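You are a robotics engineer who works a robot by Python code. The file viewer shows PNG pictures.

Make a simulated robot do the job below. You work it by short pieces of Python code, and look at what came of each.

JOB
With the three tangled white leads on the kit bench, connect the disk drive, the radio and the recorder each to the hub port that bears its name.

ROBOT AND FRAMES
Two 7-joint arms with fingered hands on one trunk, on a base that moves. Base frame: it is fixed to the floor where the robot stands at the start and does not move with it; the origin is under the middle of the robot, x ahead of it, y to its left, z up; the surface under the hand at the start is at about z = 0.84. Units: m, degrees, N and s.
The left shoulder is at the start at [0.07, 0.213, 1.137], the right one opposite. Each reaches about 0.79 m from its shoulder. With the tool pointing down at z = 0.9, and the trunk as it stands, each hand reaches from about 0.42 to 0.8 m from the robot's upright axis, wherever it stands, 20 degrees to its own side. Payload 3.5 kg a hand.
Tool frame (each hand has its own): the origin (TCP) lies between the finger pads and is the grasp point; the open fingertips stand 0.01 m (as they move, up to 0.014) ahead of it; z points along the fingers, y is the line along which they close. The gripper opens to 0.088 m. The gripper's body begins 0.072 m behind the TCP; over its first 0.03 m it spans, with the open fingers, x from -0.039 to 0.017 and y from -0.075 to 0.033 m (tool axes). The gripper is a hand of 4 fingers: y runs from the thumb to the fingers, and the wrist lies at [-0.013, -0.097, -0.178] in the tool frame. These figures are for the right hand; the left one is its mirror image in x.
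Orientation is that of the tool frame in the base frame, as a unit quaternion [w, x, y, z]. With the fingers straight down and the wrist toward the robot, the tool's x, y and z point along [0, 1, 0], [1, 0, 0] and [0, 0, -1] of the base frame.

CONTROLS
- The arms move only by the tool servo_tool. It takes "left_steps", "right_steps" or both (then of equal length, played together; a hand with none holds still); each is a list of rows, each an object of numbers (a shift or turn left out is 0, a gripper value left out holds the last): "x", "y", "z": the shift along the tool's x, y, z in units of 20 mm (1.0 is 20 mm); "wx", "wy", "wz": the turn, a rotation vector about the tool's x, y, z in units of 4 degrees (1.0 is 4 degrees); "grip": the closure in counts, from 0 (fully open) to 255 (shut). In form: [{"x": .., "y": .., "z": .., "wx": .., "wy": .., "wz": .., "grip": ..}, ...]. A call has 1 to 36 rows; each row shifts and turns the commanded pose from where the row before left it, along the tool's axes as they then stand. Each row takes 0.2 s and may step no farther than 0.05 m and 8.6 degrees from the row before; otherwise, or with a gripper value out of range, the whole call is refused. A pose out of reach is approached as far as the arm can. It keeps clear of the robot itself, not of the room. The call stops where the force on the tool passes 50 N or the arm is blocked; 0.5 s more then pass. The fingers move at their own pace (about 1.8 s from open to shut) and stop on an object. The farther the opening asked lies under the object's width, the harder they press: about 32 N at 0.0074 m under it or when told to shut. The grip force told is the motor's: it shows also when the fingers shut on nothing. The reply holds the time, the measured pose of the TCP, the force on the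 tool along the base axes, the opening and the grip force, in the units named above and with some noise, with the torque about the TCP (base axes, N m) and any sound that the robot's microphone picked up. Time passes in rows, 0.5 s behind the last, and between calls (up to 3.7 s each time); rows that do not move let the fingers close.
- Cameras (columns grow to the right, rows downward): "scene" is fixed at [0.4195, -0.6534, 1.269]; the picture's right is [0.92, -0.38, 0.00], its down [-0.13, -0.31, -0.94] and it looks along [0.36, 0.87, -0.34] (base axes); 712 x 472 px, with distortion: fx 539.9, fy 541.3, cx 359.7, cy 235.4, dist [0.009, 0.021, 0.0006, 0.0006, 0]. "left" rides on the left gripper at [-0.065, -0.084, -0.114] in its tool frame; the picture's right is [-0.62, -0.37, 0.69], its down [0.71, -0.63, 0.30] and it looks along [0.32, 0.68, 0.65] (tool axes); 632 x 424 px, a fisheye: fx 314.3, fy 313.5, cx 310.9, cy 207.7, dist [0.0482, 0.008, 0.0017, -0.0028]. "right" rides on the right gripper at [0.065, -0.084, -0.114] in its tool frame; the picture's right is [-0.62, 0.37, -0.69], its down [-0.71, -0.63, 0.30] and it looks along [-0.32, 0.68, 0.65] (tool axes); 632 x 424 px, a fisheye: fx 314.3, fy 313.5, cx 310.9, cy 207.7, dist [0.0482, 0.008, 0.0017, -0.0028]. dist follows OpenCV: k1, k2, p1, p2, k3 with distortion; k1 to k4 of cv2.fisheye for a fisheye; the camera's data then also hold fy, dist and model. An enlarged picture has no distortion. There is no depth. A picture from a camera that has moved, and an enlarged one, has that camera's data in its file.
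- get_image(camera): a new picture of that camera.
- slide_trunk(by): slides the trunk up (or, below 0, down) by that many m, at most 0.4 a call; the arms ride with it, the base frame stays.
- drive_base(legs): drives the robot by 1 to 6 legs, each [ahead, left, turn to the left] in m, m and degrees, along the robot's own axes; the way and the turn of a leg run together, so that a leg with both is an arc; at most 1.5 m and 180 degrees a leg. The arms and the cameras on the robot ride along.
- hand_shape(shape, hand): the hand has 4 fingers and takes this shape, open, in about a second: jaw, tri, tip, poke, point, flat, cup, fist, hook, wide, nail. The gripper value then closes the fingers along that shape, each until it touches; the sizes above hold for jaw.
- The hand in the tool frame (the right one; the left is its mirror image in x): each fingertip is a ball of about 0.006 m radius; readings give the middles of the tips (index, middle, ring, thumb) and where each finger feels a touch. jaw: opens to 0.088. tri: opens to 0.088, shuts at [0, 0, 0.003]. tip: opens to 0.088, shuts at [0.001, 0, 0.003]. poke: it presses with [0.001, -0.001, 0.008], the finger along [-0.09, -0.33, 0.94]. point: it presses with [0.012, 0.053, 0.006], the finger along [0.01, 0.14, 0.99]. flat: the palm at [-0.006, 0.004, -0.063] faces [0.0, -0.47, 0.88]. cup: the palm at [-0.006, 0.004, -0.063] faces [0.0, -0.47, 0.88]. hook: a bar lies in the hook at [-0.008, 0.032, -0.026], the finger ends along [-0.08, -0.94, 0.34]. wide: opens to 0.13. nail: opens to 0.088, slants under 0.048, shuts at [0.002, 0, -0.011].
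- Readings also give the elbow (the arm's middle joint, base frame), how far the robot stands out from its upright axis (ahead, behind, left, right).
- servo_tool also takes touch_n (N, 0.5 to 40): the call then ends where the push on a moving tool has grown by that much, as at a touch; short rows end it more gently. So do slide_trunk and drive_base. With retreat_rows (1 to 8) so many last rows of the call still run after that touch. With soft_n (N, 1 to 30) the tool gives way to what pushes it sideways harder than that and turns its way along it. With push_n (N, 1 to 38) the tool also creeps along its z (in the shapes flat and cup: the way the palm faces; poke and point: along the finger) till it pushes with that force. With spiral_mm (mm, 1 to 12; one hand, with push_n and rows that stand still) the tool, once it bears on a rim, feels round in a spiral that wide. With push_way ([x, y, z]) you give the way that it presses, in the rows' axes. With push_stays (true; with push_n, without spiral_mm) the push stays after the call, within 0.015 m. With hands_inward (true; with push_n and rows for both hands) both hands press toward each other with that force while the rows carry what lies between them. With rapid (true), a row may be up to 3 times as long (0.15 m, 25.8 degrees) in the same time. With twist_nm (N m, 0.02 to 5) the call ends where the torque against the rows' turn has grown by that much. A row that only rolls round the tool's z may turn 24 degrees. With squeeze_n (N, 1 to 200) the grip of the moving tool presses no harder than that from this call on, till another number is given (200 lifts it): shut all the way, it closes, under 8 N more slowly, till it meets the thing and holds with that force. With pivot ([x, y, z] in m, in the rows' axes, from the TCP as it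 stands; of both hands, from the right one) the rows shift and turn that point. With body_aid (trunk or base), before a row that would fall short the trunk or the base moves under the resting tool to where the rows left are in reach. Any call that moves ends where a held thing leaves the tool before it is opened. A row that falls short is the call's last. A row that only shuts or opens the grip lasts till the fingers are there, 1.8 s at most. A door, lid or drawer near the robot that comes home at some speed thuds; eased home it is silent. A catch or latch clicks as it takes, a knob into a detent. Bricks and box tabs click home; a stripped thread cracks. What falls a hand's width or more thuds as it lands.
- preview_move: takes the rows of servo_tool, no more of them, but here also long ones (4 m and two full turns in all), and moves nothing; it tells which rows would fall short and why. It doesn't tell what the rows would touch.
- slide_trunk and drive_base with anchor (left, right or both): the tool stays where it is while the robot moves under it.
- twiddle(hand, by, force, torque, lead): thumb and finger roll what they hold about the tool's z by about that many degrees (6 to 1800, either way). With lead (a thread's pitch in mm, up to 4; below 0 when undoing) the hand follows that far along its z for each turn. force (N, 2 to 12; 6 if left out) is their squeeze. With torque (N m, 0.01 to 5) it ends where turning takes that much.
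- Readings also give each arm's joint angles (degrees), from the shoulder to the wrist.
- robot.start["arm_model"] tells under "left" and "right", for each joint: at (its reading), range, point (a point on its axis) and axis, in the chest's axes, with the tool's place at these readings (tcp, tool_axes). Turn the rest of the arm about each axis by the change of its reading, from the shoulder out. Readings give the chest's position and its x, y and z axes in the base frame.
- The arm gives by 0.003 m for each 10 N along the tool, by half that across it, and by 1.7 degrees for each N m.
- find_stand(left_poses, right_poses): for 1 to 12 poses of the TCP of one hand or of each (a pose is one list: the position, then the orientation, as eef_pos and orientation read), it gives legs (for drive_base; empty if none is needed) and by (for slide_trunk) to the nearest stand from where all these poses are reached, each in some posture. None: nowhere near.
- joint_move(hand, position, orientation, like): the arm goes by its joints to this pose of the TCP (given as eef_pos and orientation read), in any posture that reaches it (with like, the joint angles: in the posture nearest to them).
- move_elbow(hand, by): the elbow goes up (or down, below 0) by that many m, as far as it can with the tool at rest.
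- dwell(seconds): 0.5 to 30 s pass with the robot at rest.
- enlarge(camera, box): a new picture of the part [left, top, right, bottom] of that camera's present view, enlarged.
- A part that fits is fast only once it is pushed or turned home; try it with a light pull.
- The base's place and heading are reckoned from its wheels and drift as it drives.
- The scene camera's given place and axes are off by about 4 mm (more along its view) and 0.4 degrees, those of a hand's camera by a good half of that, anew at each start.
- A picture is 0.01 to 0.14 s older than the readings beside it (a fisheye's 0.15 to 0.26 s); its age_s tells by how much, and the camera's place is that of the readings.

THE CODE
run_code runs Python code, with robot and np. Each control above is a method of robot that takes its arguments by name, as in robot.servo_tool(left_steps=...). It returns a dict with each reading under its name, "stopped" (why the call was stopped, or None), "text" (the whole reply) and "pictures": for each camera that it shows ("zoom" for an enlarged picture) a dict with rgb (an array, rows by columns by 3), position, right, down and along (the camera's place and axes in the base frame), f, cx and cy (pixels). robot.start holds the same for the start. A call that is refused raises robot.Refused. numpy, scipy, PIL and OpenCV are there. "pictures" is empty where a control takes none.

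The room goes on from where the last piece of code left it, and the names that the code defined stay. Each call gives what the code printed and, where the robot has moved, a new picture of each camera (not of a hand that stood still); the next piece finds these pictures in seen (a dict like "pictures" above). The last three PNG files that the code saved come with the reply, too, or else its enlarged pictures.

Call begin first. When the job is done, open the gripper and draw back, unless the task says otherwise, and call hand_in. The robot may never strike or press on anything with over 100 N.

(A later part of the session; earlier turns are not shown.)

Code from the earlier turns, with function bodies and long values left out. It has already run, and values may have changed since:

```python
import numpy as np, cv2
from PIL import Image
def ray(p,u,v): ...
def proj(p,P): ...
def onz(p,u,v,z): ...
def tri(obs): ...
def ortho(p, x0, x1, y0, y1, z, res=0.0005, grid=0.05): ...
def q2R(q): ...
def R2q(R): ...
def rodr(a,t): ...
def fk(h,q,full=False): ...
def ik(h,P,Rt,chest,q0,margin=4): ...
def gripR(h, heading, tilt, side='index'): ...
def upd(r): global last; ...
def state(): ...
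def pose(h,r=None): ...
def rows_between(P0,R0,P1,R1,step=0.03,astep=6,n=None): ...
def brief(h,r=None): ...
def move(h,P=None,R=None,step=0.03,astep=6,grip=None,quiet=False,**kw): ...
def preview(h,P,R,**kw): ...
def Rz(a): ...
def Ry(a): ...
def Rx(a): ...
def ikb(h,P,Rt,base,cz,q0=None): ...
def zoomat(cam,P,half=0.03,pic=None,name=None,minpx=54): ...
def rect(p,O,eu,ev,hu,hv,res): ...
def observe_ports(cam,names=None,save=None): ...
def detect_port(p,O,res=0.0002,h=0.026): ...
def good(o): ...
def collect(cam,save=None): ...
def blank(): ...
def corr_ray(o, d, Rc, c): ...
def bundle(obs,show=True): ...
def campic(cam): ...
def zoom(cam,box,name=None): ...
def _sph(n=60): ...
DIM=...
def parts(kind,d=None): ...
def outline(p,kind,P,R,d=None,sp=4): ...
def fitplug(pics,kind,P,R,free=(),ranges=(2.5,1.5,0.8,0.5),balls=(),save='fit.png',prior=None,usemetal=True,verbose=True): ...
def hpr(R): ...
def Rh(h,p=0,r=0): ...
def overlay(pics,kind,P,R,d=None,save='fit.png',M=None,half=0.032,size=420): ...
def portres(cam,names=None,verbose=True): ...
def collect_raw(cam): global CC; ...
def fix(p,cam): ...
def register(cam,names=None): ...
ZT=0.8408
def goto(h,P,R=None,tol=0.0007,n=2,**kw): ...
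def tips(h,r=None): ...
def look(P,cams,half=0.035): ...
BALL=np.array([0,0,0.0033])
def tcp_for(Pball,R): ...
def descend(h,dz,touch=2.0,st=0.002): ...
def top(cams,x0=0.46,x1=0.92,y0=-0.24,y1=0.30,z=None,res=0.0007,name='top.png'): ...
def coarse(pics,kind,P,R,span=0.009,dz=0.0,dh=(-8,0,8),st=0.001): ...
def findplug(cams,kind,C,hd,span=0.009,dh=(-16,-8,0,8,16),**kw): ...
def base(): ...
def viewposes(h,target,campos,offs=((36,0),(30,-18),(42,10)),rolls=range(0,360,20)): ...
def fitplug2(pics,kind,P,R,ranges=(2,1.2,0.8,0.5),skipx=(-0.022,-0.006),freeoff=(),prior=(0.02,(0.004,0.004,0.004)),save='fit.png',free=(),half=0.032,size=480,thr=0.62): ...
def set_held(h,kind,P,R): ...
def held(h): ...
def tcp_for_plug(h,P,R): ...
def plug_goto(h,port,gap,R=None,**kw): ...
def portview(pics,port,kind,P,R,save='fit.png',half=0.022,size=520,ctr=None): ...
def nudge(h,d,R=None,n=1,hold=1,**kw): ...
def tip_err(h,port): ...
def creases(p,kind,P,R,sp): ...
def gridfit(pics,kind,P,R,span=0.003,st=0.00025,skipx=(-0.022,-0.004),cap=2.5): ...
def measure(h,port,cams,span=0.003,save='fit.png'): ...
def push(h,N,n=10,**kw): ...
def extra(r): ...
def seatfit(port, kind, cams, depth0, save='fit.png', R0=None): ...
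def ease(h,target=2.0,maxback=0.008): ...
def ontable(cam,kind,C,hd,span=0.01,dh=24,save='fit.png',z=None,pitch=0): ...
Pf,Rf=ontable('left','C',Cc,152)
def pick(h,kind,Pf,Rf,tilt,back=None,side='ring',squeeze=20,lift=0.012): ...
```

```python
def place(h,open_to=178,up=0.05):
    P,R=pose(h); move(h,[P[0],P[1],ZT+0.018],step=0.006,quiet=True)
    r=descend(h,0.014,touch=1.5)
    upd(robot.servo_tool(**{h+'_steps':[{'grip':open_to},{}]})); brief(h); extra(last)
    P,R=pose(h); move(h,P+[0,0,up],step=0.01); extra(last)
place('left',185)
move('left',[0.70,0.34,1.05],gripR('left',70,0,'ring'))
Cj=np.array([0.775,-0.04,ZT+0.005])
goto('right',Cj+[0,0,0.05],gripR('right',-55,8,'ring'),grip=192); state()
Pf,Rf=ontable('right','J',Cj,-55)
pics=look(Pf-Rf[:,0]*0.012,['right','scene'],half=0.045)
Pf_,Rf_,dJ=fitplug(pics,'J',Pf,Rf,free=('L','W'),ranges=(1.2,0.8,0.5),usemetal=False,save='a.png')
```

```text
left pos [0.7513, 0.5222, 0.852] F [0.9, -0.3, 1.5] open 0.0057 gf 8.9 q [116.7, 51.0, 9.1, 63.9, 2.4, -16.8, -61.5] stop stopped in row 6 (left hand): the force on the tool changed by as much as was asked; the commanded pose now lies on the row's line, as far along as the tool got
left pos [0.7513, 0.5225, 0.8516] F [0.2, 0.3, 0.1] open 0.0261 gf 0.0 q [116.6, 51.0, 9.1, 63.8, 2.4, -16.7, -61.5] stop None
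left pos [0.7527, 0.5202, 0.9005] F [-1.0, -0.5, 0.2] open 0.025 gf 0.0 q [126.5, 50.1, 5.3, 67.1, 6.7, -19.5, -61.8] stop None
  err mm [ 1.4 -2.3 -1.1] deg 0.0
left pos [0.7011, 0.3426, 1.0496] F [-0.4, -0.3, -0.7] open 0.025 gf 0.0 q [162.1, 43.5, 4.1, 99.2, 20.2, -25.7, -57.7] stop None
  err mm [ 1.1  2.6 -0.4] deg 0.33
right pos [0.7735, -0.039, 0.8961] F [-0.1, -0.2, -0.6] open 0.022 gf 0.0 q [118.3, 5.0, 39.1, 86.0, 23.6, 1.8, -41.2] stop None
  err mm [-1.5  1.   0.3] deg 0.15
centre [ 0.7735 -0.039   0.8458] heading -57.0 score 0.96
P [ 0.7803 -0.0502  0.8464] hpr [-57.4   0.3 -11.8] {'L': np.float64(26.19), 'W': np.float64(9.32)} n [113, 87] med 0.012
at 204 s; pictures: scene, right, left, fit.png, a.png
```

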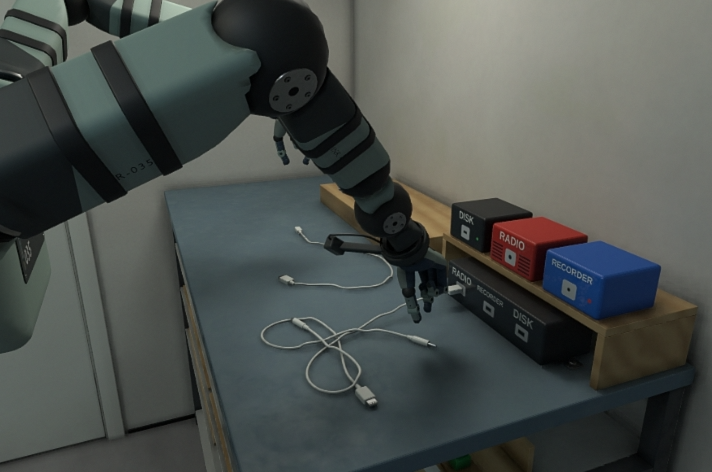

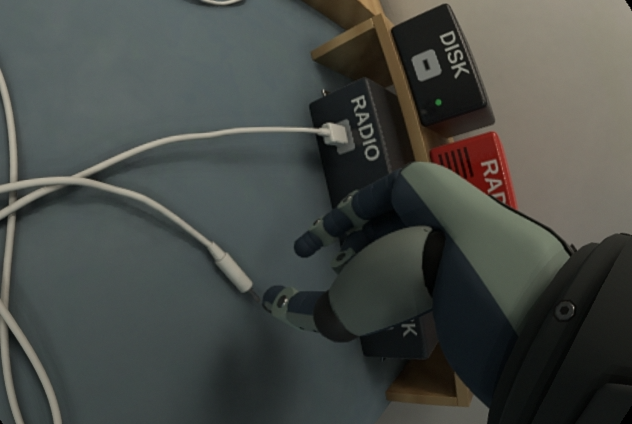

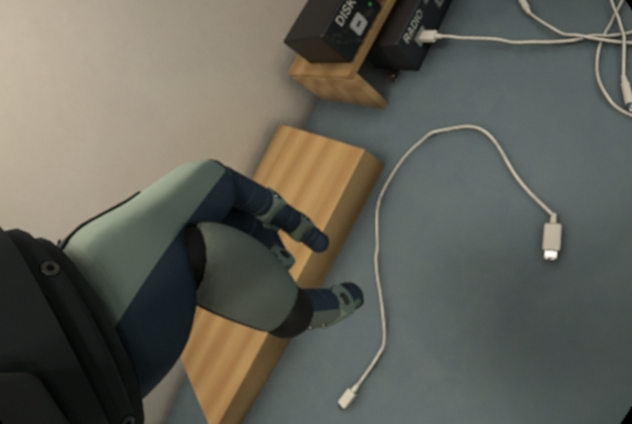

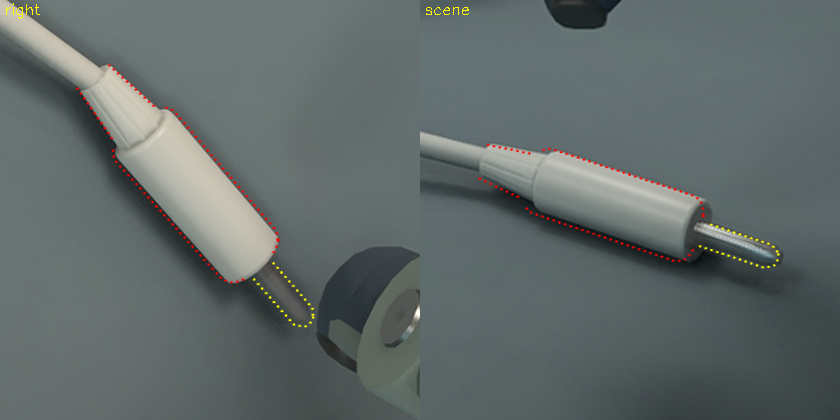

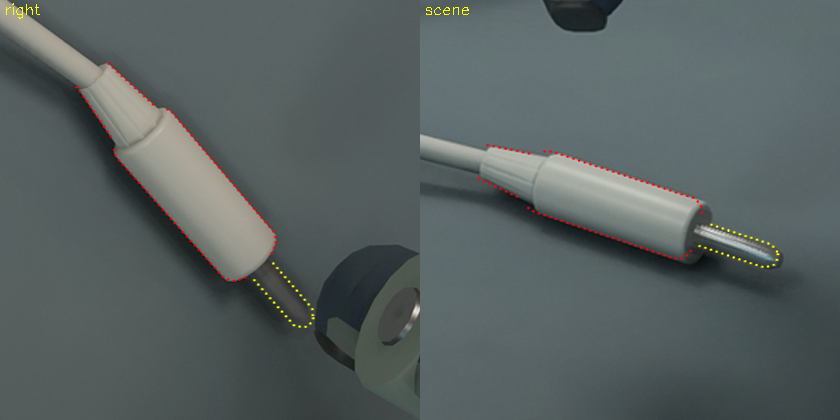

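```python
DIM['J'].update(L=26.2,W=9.5,Lm=14.2,r1=2.3,r0=3.6)
def pick(h,kind,Pf,Rf,tilt,back=None,side='ring',squeeze=20,lift=0.012):
    back=DIM[kind]['L']/2000 if back is None else back
    hd=hpr(Rf)[0]; Rg=gripR(h,hd,tilt,side); C=Pf-Rf[:,0]*back; C[2]=ZT+0.007+0.010
    goto(h,tcp_for(C,Rg),Rg,step=0.012,tol=0.001)
    r=descend(h,0.015); print(' touch',r.get(h+'_touch'),' tips z',tips(h)[[0,3],2])
    if not r['stopped'] or tips(h)[[0,3],2].mean()>ZT+0.0105: print('NOT ON THE BENCH'); return False
    r=upd(robot.servo_tool(**{h+'_steps':[{'grip':255},{},{}]},squeeze_n=squeeze)); brief(h); extra(r)
    set_held(h,kind,Pf,Rf)
    P,R=pose(h); move(h,P+[0,0,lift],step=0.004); extra(last); upd(robot.dwell(seconds=0.8)); brief(h); print(' touch',last.get(h+'_touch'))
    overlay(look(held(h)[0]-Rf[:,0]*0.012,[h,'scene'],half=0.045),kind,*held(h)); return True
pick('right','J',Pf,Rf,8,squeeze=12)
```

```text
right pos [0.7712, -0.0385, 0.8614] F [-0.3, 0.3, 0.7] open 0.022 gf 0.1 q [114.2, 3.2, 38.0, 85.1, 23.3, 6.4, -39.1] stop None
  err mm [-2.   0.   0.3] deg 0.52
right pos [0.7717, -0.0378, 0.8502] F [0.6, 0.8, 0.3] open 0.0225 gf 0.0 q [112.7, 2.8, 37.4, 84.5, 22.6, 7.2, -39.2] stop stopped in row 8 (right hand): the force on the tool changed by as much as was asked; the commanded pose now lies on the row's line, as far along as the tool got
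 touch None  tips z [0.848  0.8487]
right pos [0.771, -0.0384, 0.8521] F [-0.4, 0.3, 1.5] open 0.0044 gf 4.8 q [112.8, 2.9, 37.4, 84.5, 22.5, 7.2, -39.3] stop None
right pos [0.7717, -0.0376, 0.8587] F [0.4, -0.4, 0.9] open 0.0 gf 6.8 q [113.9, 2.9, 37.7, 84.9, 22.9, 6.5, -38.9] stop stopped in row 4 (right hand): the held thing left the tool; the commanded pose is now the measured one
  err mm [ 0.7  0.8 -5.4] deg 0.28
  > stopped in row 4 (right hand): the held thing left the tool; the commanded pose is now the measured one
right pos [0.7712, -0.0375, 0.8582] F [0.4, -0.1, 1.8] open 0.0 gf 11.8 q [113.9, 2.9, 37.7, 84.9, 22.9, 6.5, -38.9] stop None
 touch None
at 212 s; pictures: scene, right, fit.png
```

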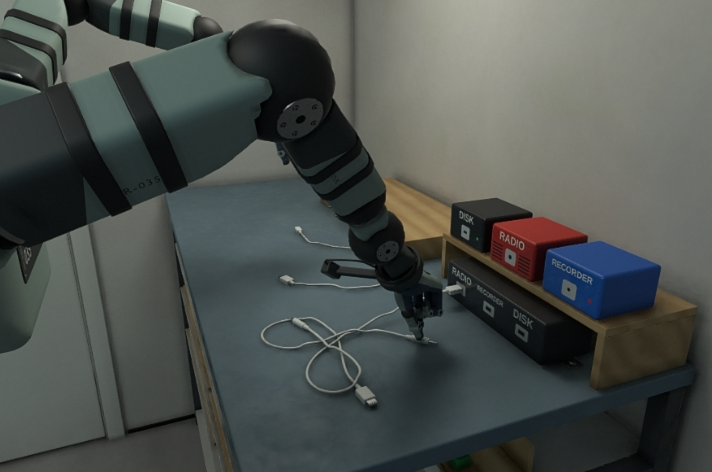

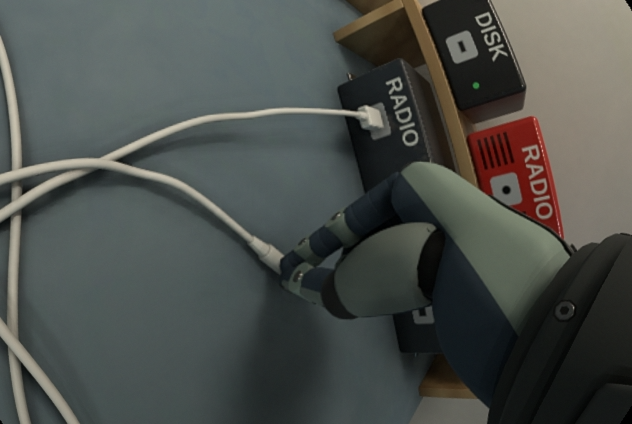

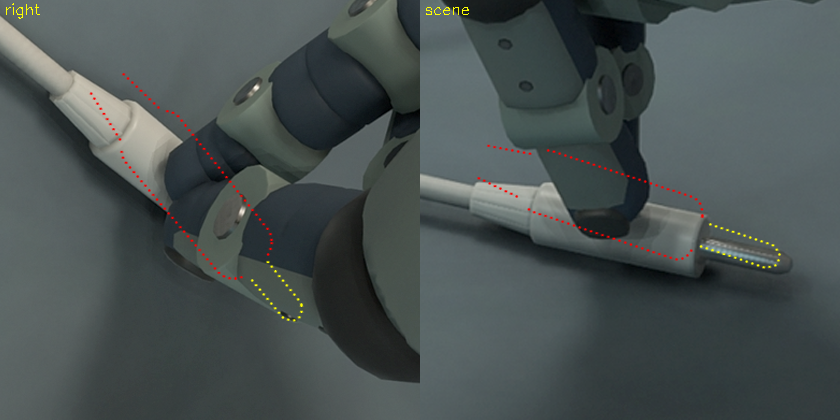

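```python
P,R=pose('right'); move('right',P+[0,0,0.05],step=0.01)
upd(robot.hand_shape(shape='nail',hand='right'))
upd(robot.servo_tool(right_steps=[{'grip':195},{}])); brief('right'); print(last['right_fingertips'])
BALLN=np.array([0.0015,0,-0.0112])
Rg=gripR('right',-57,38,'ring'); C=np.array([0.7735,-0.039,ZT+0.05])
print(preview('right',C-[0,0,0.04]-Rg@BALLN,Rg))
goto('right',C-Rg@BALLN,Rg); state()
Pf,Rf=ontable('right','J',Cj,-57)
```

```text
right pos [0.7692, -0.0389, 0.909] F [0.3, 0.4, 0.4] open 0.0 gf 11.7 q [120.7, 4.2, 39.3, 87.7, 25.3, 2.3, -37.4] stop None
  err mm [-2.  -1.4  0.8] deg 0.0
right pos [0.7711, -0.0374, 0.9091] F [0.3, -0.3, 1.2] open 0.0206 gf 0.1 q [120.8, 4.3, 39.2, 87.8, 25.3, 2.2, -37.5] stop None
[[0.0021, 0.0157, -0.0116], [-0.0073, -0.0028, -0.0403], [-0.0208, -0.0066, -0.0466], [0.0012, -0.0174, -0.0124]]
every row is in reach
right fingertips at the last pose, as now bent (base frame): [[0.788, -0.03, 0.85], [0.766, -0.032, 0.878], [0.767, -0.039, 0.892], [0.76, -0.049, 0.851]]
right pos [0.7765, -0.0465, 0.8824] F [0.3, 0.1, 0.8] open 0.0208 gf 0.0 q [117.0, -14.0, 36.4, 85.3, 46.2, 18.9, -34.9] stop None
  err mm [-1.4 -0.7 -0.5] deg 0.19
centre [ 0.7665 -0.0293  0.8456] heading -48.0 score 0.19
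at 220 s; pictures: scene, right, fit.png
```

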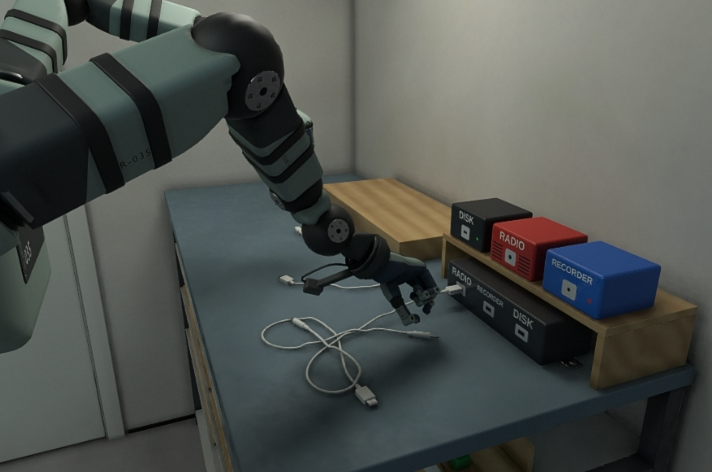

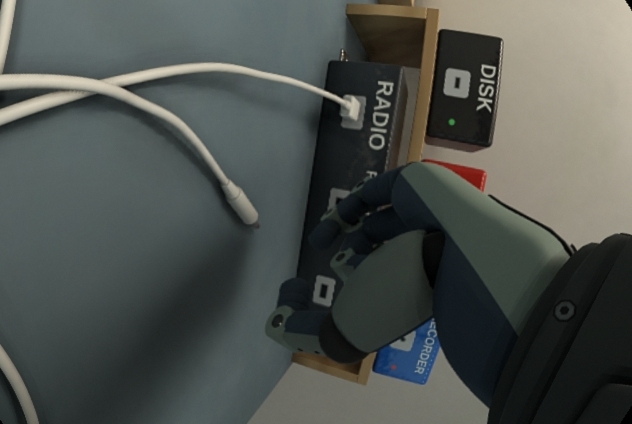

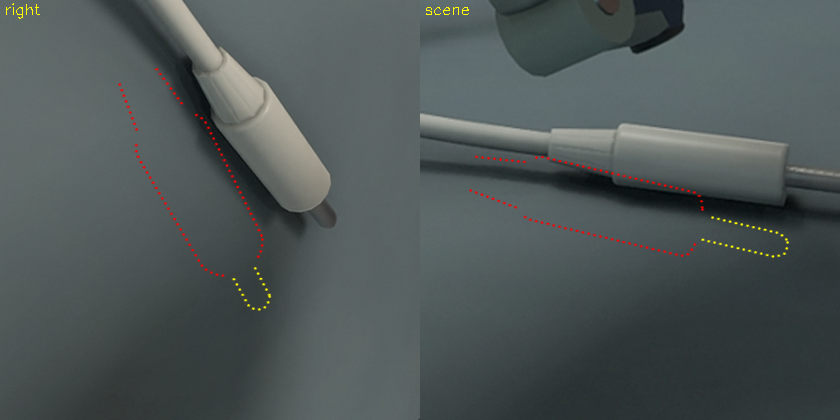

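```python
upd(robot.dwell(seconds=1.5))
Pf,Rf=ontable('right','J',[0.787,-0.022],-40,span=0.016)
```

```text
centre [ 0.7838 -0.0245  0.8456] heading -37.0 score 0.98
at 222 s; pictures: scene, fit.png
```

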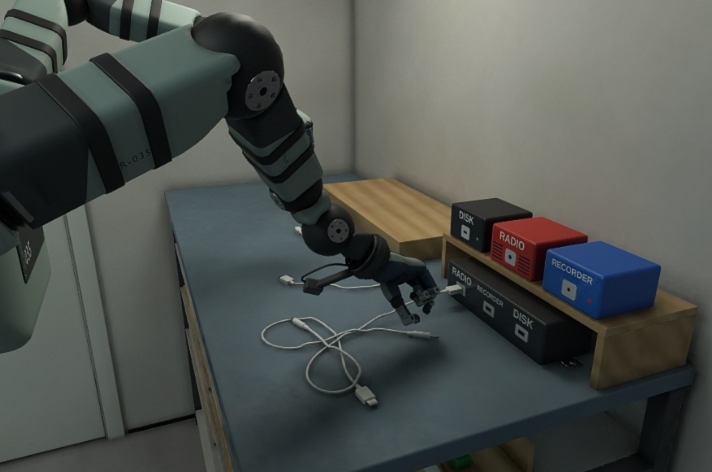

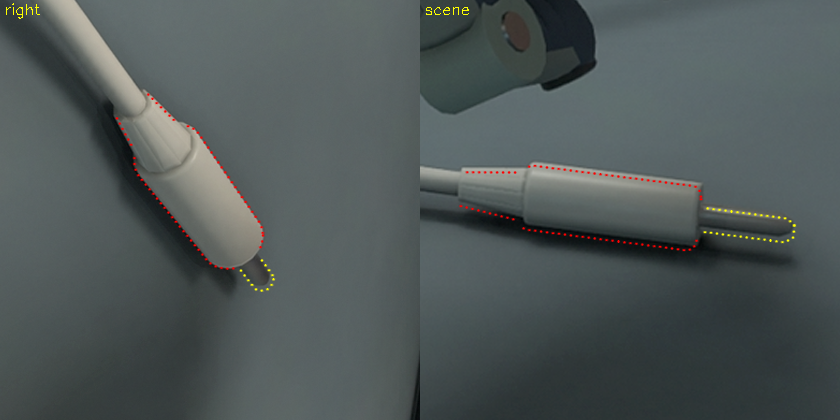

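```python
hd=hpr(Rf)[0]; Rg=gripR('right',hd,38,'ring'); C=Pf-Rf[:,0]*0.018; C[2]=ZT+0.008+0.011
goto('right',C-Rg@BALLN,Rg,step=0.012,tol=0.001)
r=descend('right',0.017); print(r.get('right_touch'),tips('right')); state()
zoomat('scene',C,0.05,name='a.png'); zoomat('right',C-[0,0,0.012],0.04,name='b.png')
```

```text
right pos [0.7868, -0.0257, 0.8503] F [-0.4, 0.5, 0.2] open 0.0208 gf 0.0 q [115.0, -10.3, 28.3, 88.1, 20.7, 25.0, -55.7] stop None
  err mm [ 0.5  0.7 -1.6] deg 0.32
right pos [0.7873, -0.0258, 0.8402] F [0.1, 0.2, 1.4] open 0.021 gf 0.0 q [112.8, -10.0, 28.6, 86.7, 20.8, 25.8, -56.9] stop stopped in row 9 (right hand): the force on the tool changed by as much as was asked; the commanded pose now lies on the row's line, as far along as the tool got
None [[ 0.7912 -0.008   0.8469]
 [ 0.7703 -0.0168  0.8765]
 [ 0.7734 -0.024   0.8897]
 [ 0.7698 -0.0339  0.8486]]
at 226 s; pictures: scene, right, a.png, b.png
```

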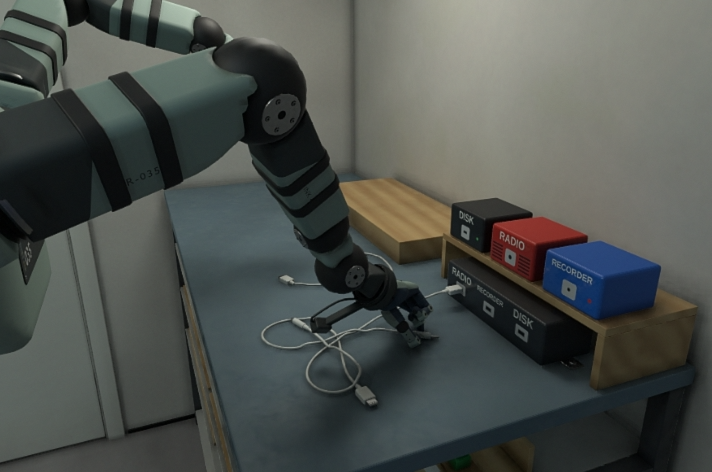

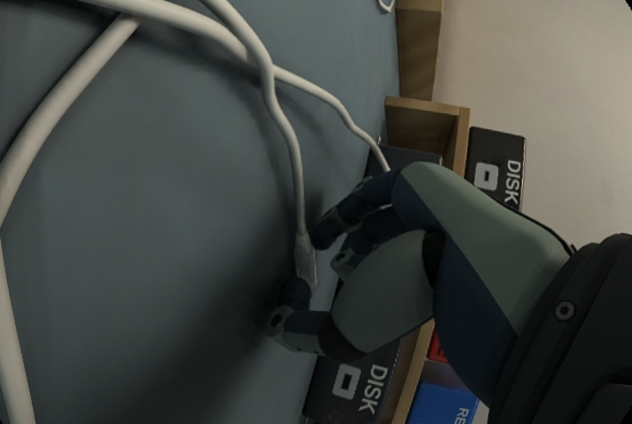

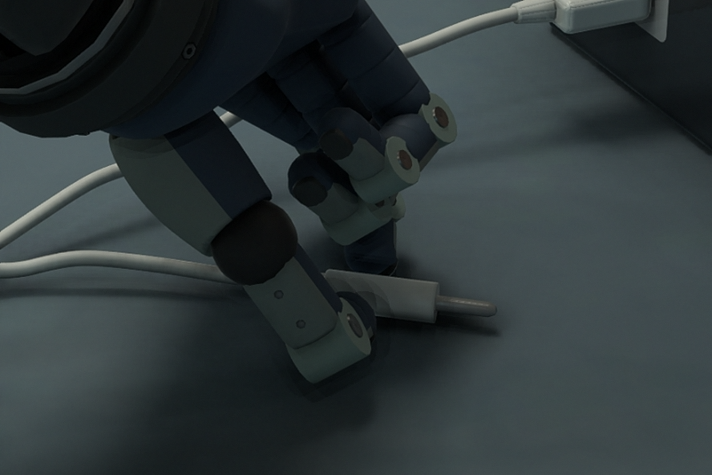

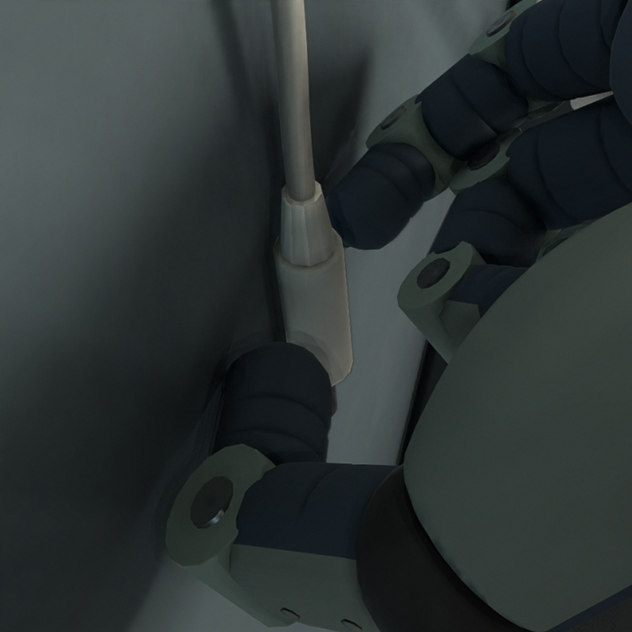

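```python
P,R=pose('right'); dn=[float(a) for a in R.T@np.array([0,0,-1.])]
r=upd(robot.servo_tool(right_steps=[{},{},{},{'grip':255},{},{},{}],squeeze_n=5,push_n=3,push_way=dn)); brief('right'); extra(r); print(r.get('right_touch'),tips('right')[[0,3]])
set_held('right','J',Pf,Rf)
P,R=pose('right'); move('right',P+[0,0,0.016],step=0.008); extra(last); upd(robot.dwell(seconds=1.0)); brief('right'); print(last.get('right_touch'))
overlay(look(held('right')[0]-Rf[:,0]*0.012,['right','scene','left'],half=0.045),'J',*held('right'))
```

```text
right pos [0.7874, -0.0256, 0.8405] F [0.2, 0.0, 2.9] open 0.0062 gf 5.0 q [112.8, -10.0, 28.6, 86.7, 20.7, 25.9, -56.9] stop None
[[0.0052, 0.0038, -0.0058], None, None, [0.0026, -0.006, -0.0101]] [[ 0.7843 -0.0147  0.8462]
 [ 0.7734 -0.0308  0.849 ]]
right pos [0.7863, -0.0255, 0.8547] F [0.2, 0.6, 0.5] open 0.0052 gf 2.6 q [115.2, -9.6, 29.3, 88.1, 21.3, 24.8, -56.5] stop None
  err mm [-1.1  0.1 -1.8] deg 0.16
right pos [0.7864, -0.0254, 0.8544] F [-0.7, 0.3, -0.1] open 0.0052 gf 3.6 q [115.2, -9.6, 29.3, 88.1, 21.3, 24.8, -56.4] stop None
[[0.0023, 0.0019, -0.0087], None, None, [0.0038, -0.0057, -0.0093]]
at 230 s; pictures: scene, right, fit.png
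```

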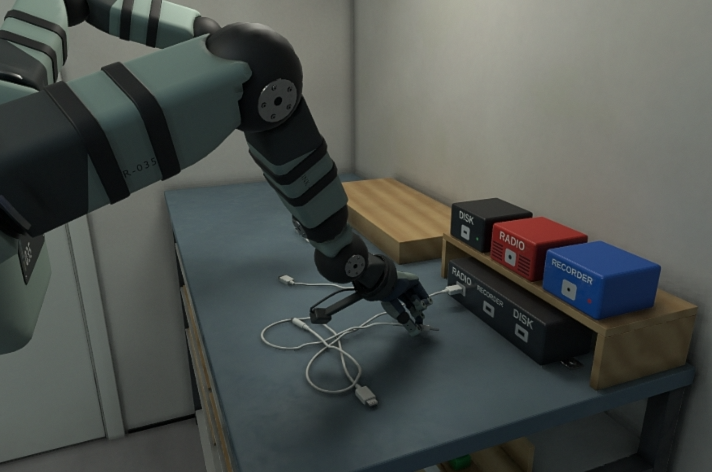

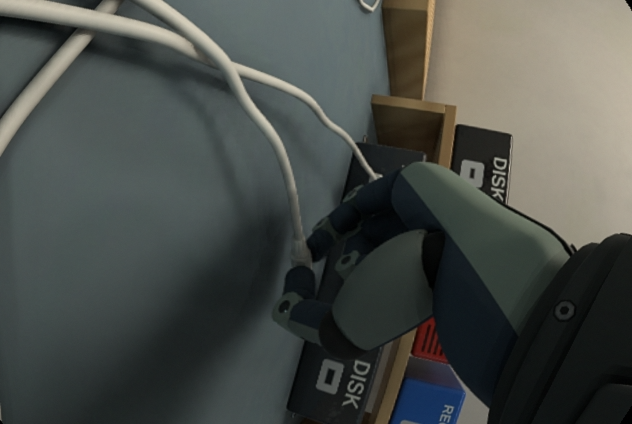

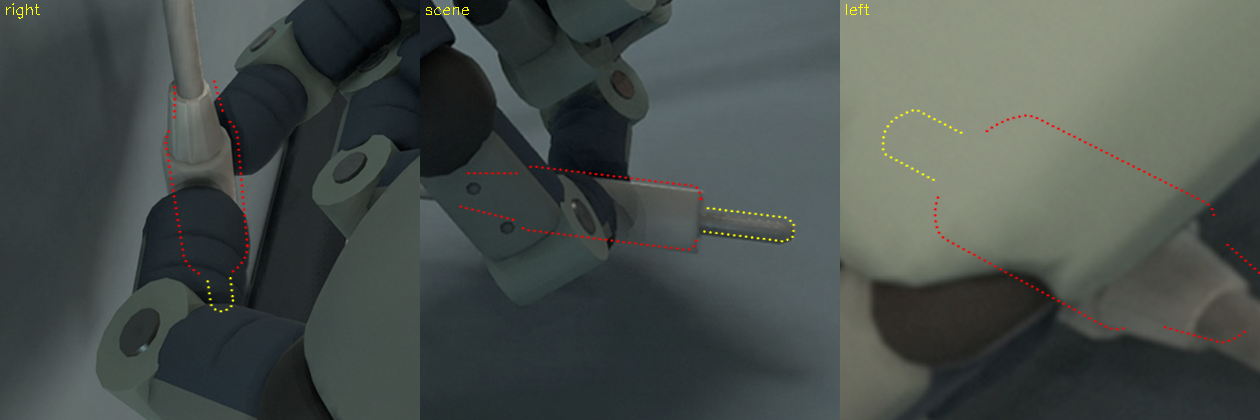

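```python
for sq in (10,20):
    r=upd(robot.servo_tool(right_steps=[{'grip':255}]+[{}]*7,squeeze_n=sq)); brief('right'); extra(r); print(r.get('right_touch'),r['right_fingertips'])
    if r['stopped']: break
state()
overlay(look(held('right')[0]-Rf[:,0]*0.012,['right','scene'],half=0.045),'J',*held('right'))
```

```text
right pos [0.7864, -0.0255, 0.8544] F [0.5, 0.0, -0.5] open 0.0045 gf 4.7 q [115.2, -9.6, 29.3, 88.1, 21.3, 24.8, -56.4] stop None
[[0.0022, 0.0033, -0.0077], None, None, [0.0018, -0.006, -0.0071]] [[0.0032, 0.0071, -0.0103], [-0.0074, -0.0022, -0.0461], [-0.0208, -0.0055, -0.0517], [0.0027, -0.0117, -0.0123]]
right pos [0.7864, -0.0254, 0.8544] F [0.1, -0.3, -0.2] open 0.0024 gf 8.8 q [115.2, -9.6, 29.3, 88.1, 21.3, 24.8, -56.4] stop None
[[0.001, 0.0024, -0.0061], None, None, [0.0002, -0.0071, -0.0051]] [[0.003, 0.0061, -0.0103], [-0.0066, -0.0019, -0.0492], [-0.0205, -0.0038, -0.0545], [0.0021, -0.0112, -0.0109]]
at 234 s; pictures: scene, fit.png
```

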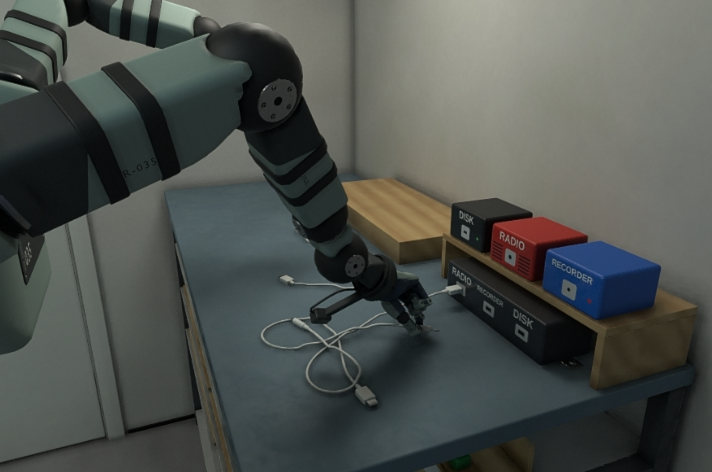

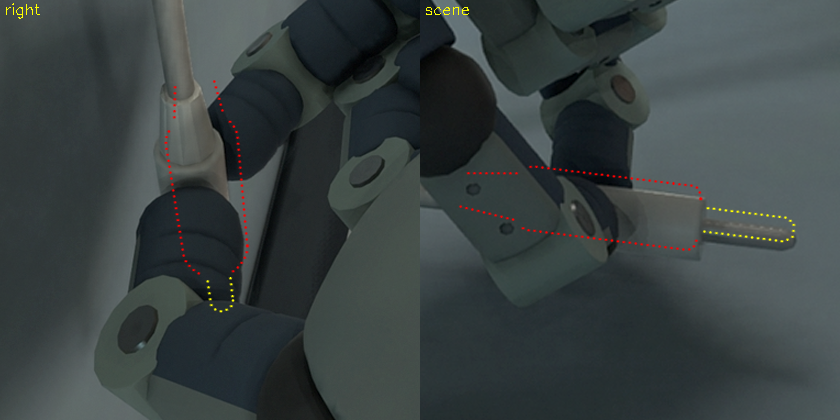

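```python
upd(robot.servo_tool(right_steps=[{'grip':255},{}],squeeze_n=8))
def ballgo(h,B,hd,tilt=38,ball=None,**kw):
    R=gripR(h,hd,tilt,'ring'); ball=(BALLN*[1 if h=='right' else -1,1,1] if last[h+'_shape']=='nail' else BALL) if ball is None else ball
    r=move(h,np.array(B)-R@ball,R,**kw); extra(r); return r
print(preview('right',np.array([0.765,0.095,0.86])-gripR('right',25,38,'ring')@BALLN,gripR('right',25,38,'ring')))
for B,hd in (([0.775,-0.015,0.885],-30),([0.775,0.04,0.89],0),([0.765,0.095,0.875],25)):
    r=ballgo('right',B,hd,step=0.01,astep=4)
    if r['stopped']: break
state(); top(['left'],y0=-0.2,y1=0.35)
```

```text
every row is in reach
right fingertips at the last pose, as now bent (base frame): [[0.762, 0.1, 0.858], [0.752, 0.085, 0.895], [0.759, 0.087, 0.909], [0.77, 0.084, 0.86]]
right pos [0.781, -0.0192, 0.8765] F [-0.5, -0.4, 0.7] open 0.0035 gf 3.6 q [119.6, -7.7, 28.1, 92.0, 14.0, 23.0, -63.0] stop None
  err mm [-1.  -0.2 -0.6] deg 0.26
right pos [0.7844, 0.0405, 0.8818] F [0.9, 0.6, -0.4] open 0.0034 gf 4.4 q [116.3, -6.8, 21.5, 81.9, -14.5, 5.5, -89.7] stop None
  err mm [ 1.3  0.5 -0.3] deg 0.27
right pos [0.7732, 0.0962, 0.8691] F [0.2, -0.9, 0.1] open 0.0029 gf 4.2 q [105.3, -9.7, 19.5, 61.8, -29.9, -15.9, -101.6] stop None
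  err mm [ 0.9 -2.2  2. ] deg 0.24
at 241 s; pictures: scene, right, top.png
```

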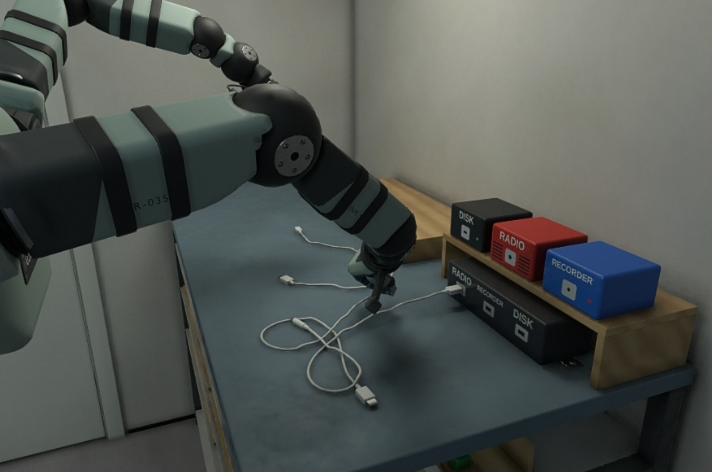

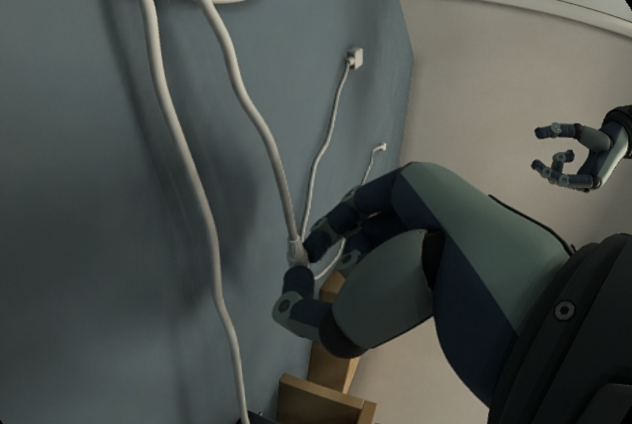

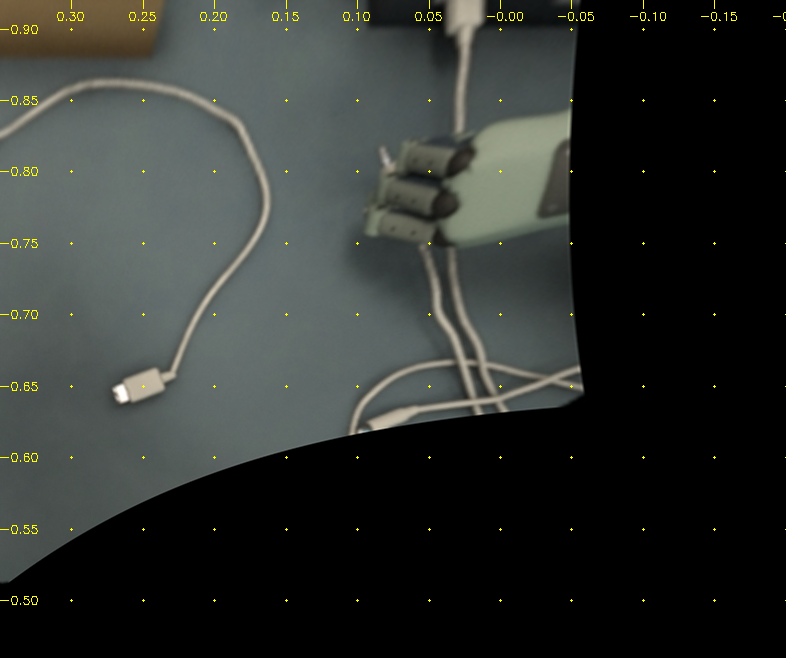

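```python
ballgo('right',[0.758,0.11,0.859],28,step=0.006)
r=descend('right',0.016,touch=1.5); print(tips('right')[[0,3]])
upd(robot.servo_tool(right_steps=[{'grip':195},{}])); brief('right'); extra(last)
P,R=pose('right'); move('right',P+[0,0,0.06],step=0.01)
move('right',[0.70,-0.02,0.99],gripR('right',-40,20,'ring'))
upd(robot.hand_shape(shape='tip',hand='right'))
move('right',[0.66,-0.12,1.02],Ry(18)@gripR('right',-90,0,'ring'),grip=180); state()
def topzoom(cam,c=(0.68,0.0),half=0.2,name='a.png',box=(0.48,0.88,-0.2,0.24)):
    zt=zoomat(cam,[c[0],c[1],ZT],half); Image.fromarray(ortho(zt,*box,ZT+0.003,0.0005)).save(name)
topzoom('right')
```

```text
right pos [0.7657, 0.1152, 0.8494] F [-0.1, 0.7, -1.0] open 0.0029 gf 3.8 q [101.3, -11.9, 19.6, 57.1, -30.5, -18.1, -102.5] stop None
  err mm [ 0.6  1.4 -1.7] deg 0.2
right pos [0.7638, 0.1134, 0.8417] F [0.6, 0.5, 0.5] open 0.0029 gf 3.8 q [100.0, -11.9, 19.2, 56.4, -30.7, -17.9, -103.0] stop stopped in row 6 (right hand): the force on the tool changed by as much as was asked; the commanded pose now lies on the row's line, as far along as the tool got
[[0.7538 0.1157 0.8484]
 [0.7617 0.0996 0.849 ]]
right pos [0.764, 0.1137, 0.8416] F [0.0, -0.5, -0.2] open 0.0214 gf 0.0 q [99.9, -11.9, 19.2, 56.2, -30.7, -17.9, -103.0] stop None
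right pos [0.7663, 0.1151, 0.9018] F [-0.5, 0.1, 0.3] open 0.0214 gf 0.1 q [109.1, -11.2, 20.5, 61.3, -31.2, -19.9, -98.9] stop None
  err mm [2.3 1.4 0.2] deg 0.16
right pos [0.6984, -0.0193, 0.9901] F [0.9, -1.2, -0.6] open 0.0214 gf 0.0 q [147.1, -5.1, 30.5, 108.7, 11.0, 2.2, -36.9] stop None
  err mm [-1.6  0.7  0.1] deg 0.25
right pos [0.661, -0.1212, 1.0202] F [-0.1, -0.2, 0.9] open 0.0245 gf 0.0 q [151.3, 5.4, 28.6, 105.9, 27.6, -28.2, 2.4] stop None
  err mm [ 1.  -1.2  0.2] deg 0.26
at 254 s; pictures: scene, right, a.png
```

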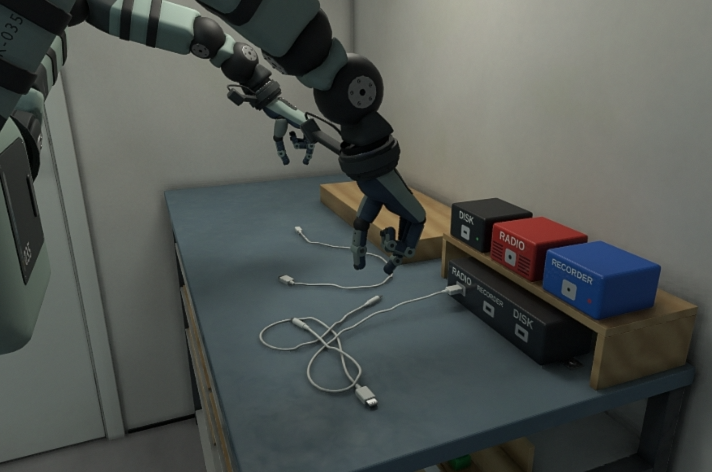

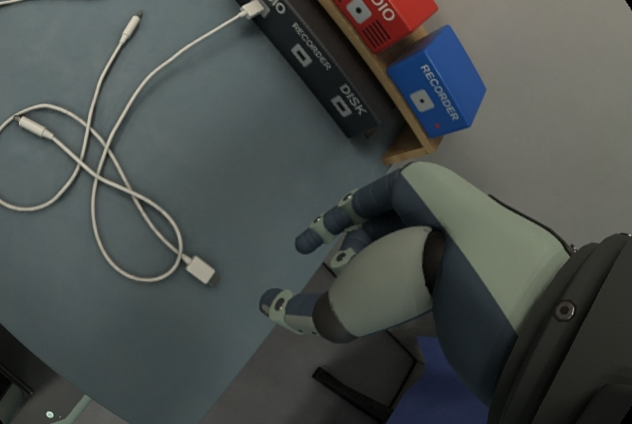

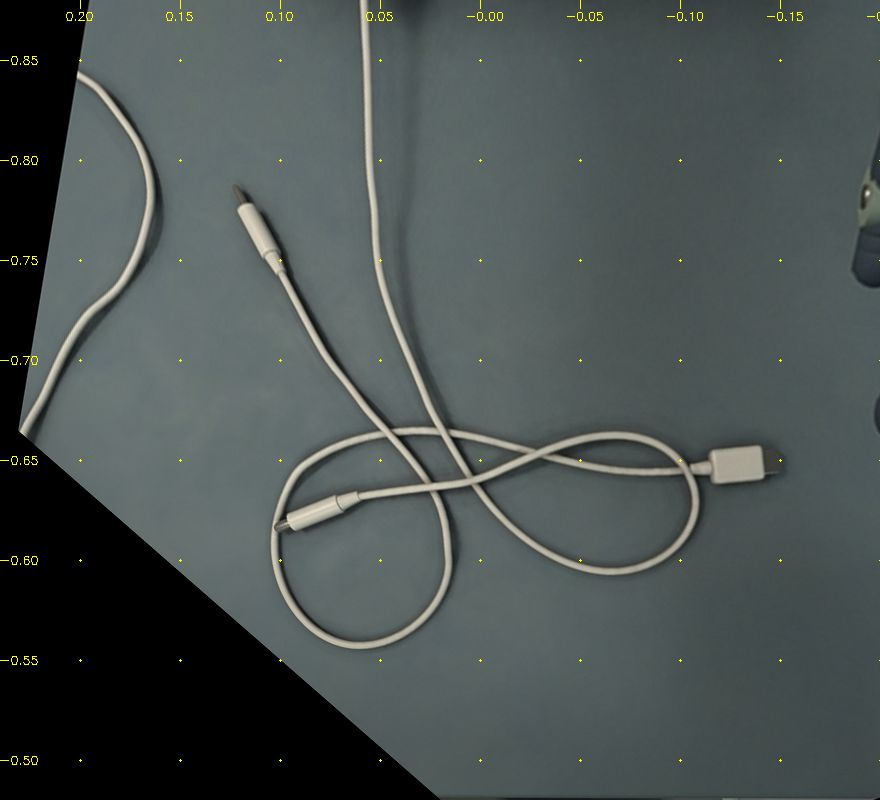

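```python
Ca=np.array([0.648,-0.128,ZT+0.0045]); Rg=gripR('right',-88,38,'ring')
print(preview('right',Ca+[0,0,0.005],Rg))
goto('right',Ca+[0,0,0.045],Rg,grip=180); state()
Pf,Rf=ontable('right','A',Ca,-88)
```

```text
every row is in reach
right fingertips at the last pose, as now bent (base frame): [[0.667, -0.13, 0.847], [0.644, -0.11, 0.887], [0.641, -0.116, 0.9], [0.628, -0.13, 0.848]]
right pos [0.648, -0.127, 0.8905] F [0.0, -0.1, -0.1] open 0.0245 gf 0.0 q [124.7, -19.1, 40.6, 107.9, 71.0, 5.4, 11.6] stop None
  err mm [0.  1.  0.2] deg 0.1
centre [ 0.6472 -0.128   0.8453] heading -84.0 score 0.87
at 259 s; pictures: scene, right, fit.png
```

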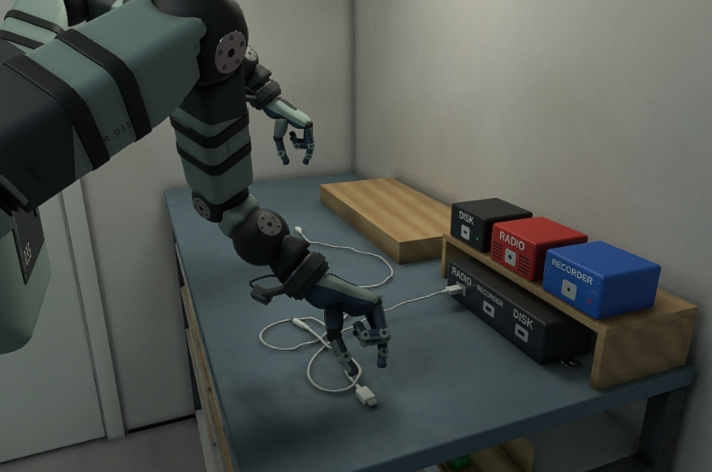

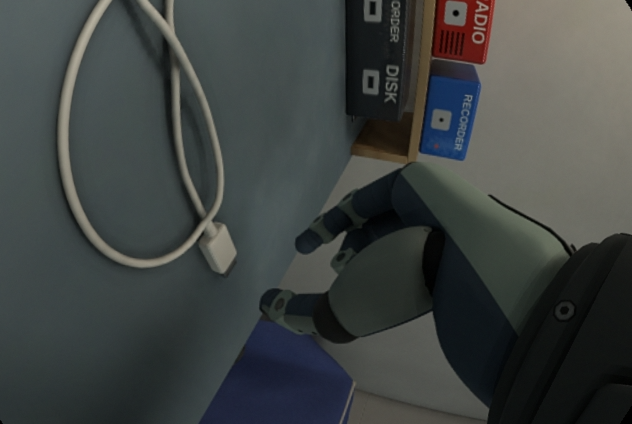

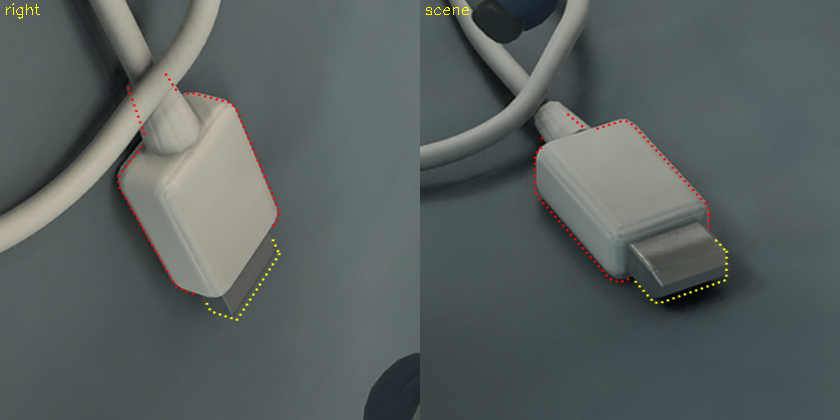

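```python
pick('right','A',Pf,Rf,38,back=0.0145,squeeze=20,lift=0.005)
```

```text
right pos [0.6469, -0.1244, 0.8596] F [-0.6, 0.3, 0.3] open 0.0245 gf 0.1 q [120.5, -21.2, 37.8, 108.2, 69.3, 11.2, 13.0] stop None
  err mm [ 0.  -0.1 -0.8] deg 0.25
right pos [0.6473, -0.1241, 0.85] F [0.6, 0.0, 0.9] open 0.0243 gf 0.2 q [116.7, -19.7, 38.9, 106.5, 72.5, 13.6, 12.4] stop stopped in row 7 (right hand): the force on the tool changed by as much as was asked; the commanded pose now lies on the row's line, as far along as the tool got
 touch None  tips z [0.8463 0.8476]
right pos [0.6477, -0.1251, 0.8513] F [1.1, -0.2, 1.9] open 0.0118 gf 12.2 q [116.8, -19.7, 38.9, 106.6, 72.6, 13.6, 12.4] stop None
right pos [0.647, -0.1241, 0.854] F [0.7, 0.2, 0.0] open 0.0105 gf 9.0 q [117.4, -19.5, 39.4, 106.9, 72.5, 13.3, 12.1] stop None
  err mm [-0.7  1.  -2.3] deg 0.34
right pos [0.6473, -0.1241, 0.854] F [0.5, 0.0, -0.7] open 0.0105 gf 9.4 q [117.4, -19.5, 39.4, 106.8, 72.5, 13.2, 12.1] stop None
 touch [[0.0001, 0.0081, 0.0035], None, None, [-0.0001, -0.0088, 0.0022]]
at 265 s; pictures: scene, right, fit.png
```

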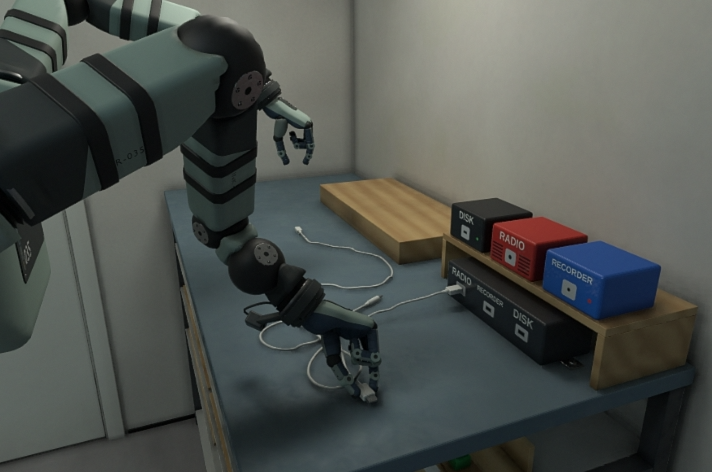

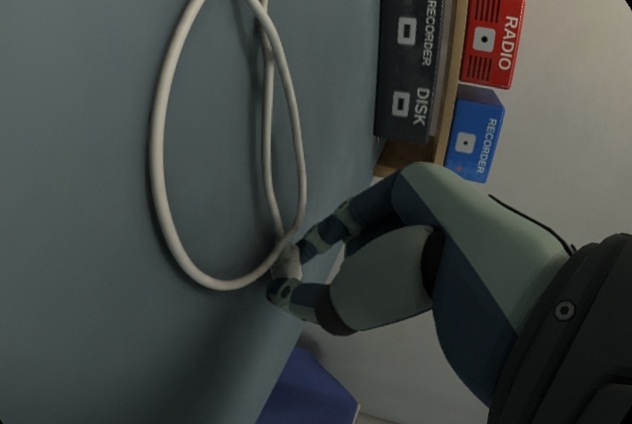

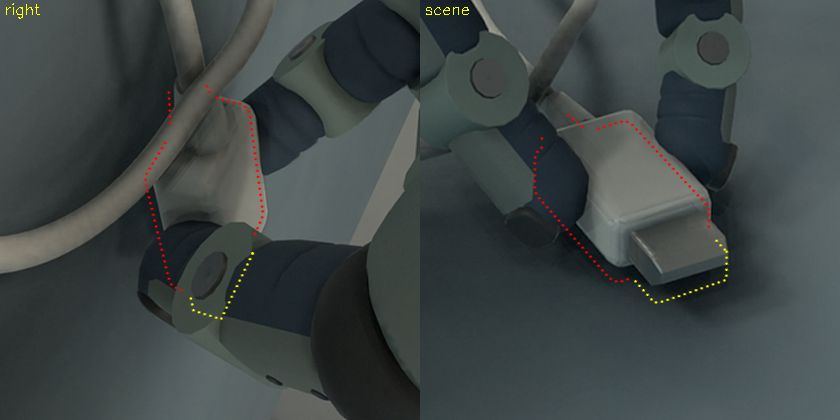

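```python
for B,hd in (([0.665,-0.145,0.856],-78),([0.72,-0.135,0.856],-58),([0.78,-0.095,0.858],-35)):
    r=ballgo('right',B,hd,step=0.007,astep=4)
    if r['stopped']: break
state()
zs=zoom('scene',[230,240,500,420],'a.png')
```

```text
right pos [0.6652, -0.1444, 0.8606] F [-0.3, -0.4, 0.5] open 0.0105 gf 9.3 q [119.6, -14.6, 36.4, 110.4, 67.1, 19.8, 5.3] stop None
  err mm [ 0.6 -1.4  2. ] deg 0.34
right pos [0.7176, -0.1325, 0.8581] F [-0.2, 0.2, -0.8] open 0.0105 gf 9.3 q [121.1, -7.0, 29.5, 108.9, 43.6, 33.3, -25.1] stop None
  err mm [-1.3  0.8 -0.5] deg 0.42
right pos [0.7764, -0.0943, 0.8607] F [0.0, 0.5, -0.7] open 0.0118 gf 9.1 q [120.3, -2.4, 20.9, 98.4, 9.7, 28.0, -62.7] stop None
  err mm [-1.9 -0.5  0.1] deg 0.4
at 271 s; pictures: scene, right, a.png
```

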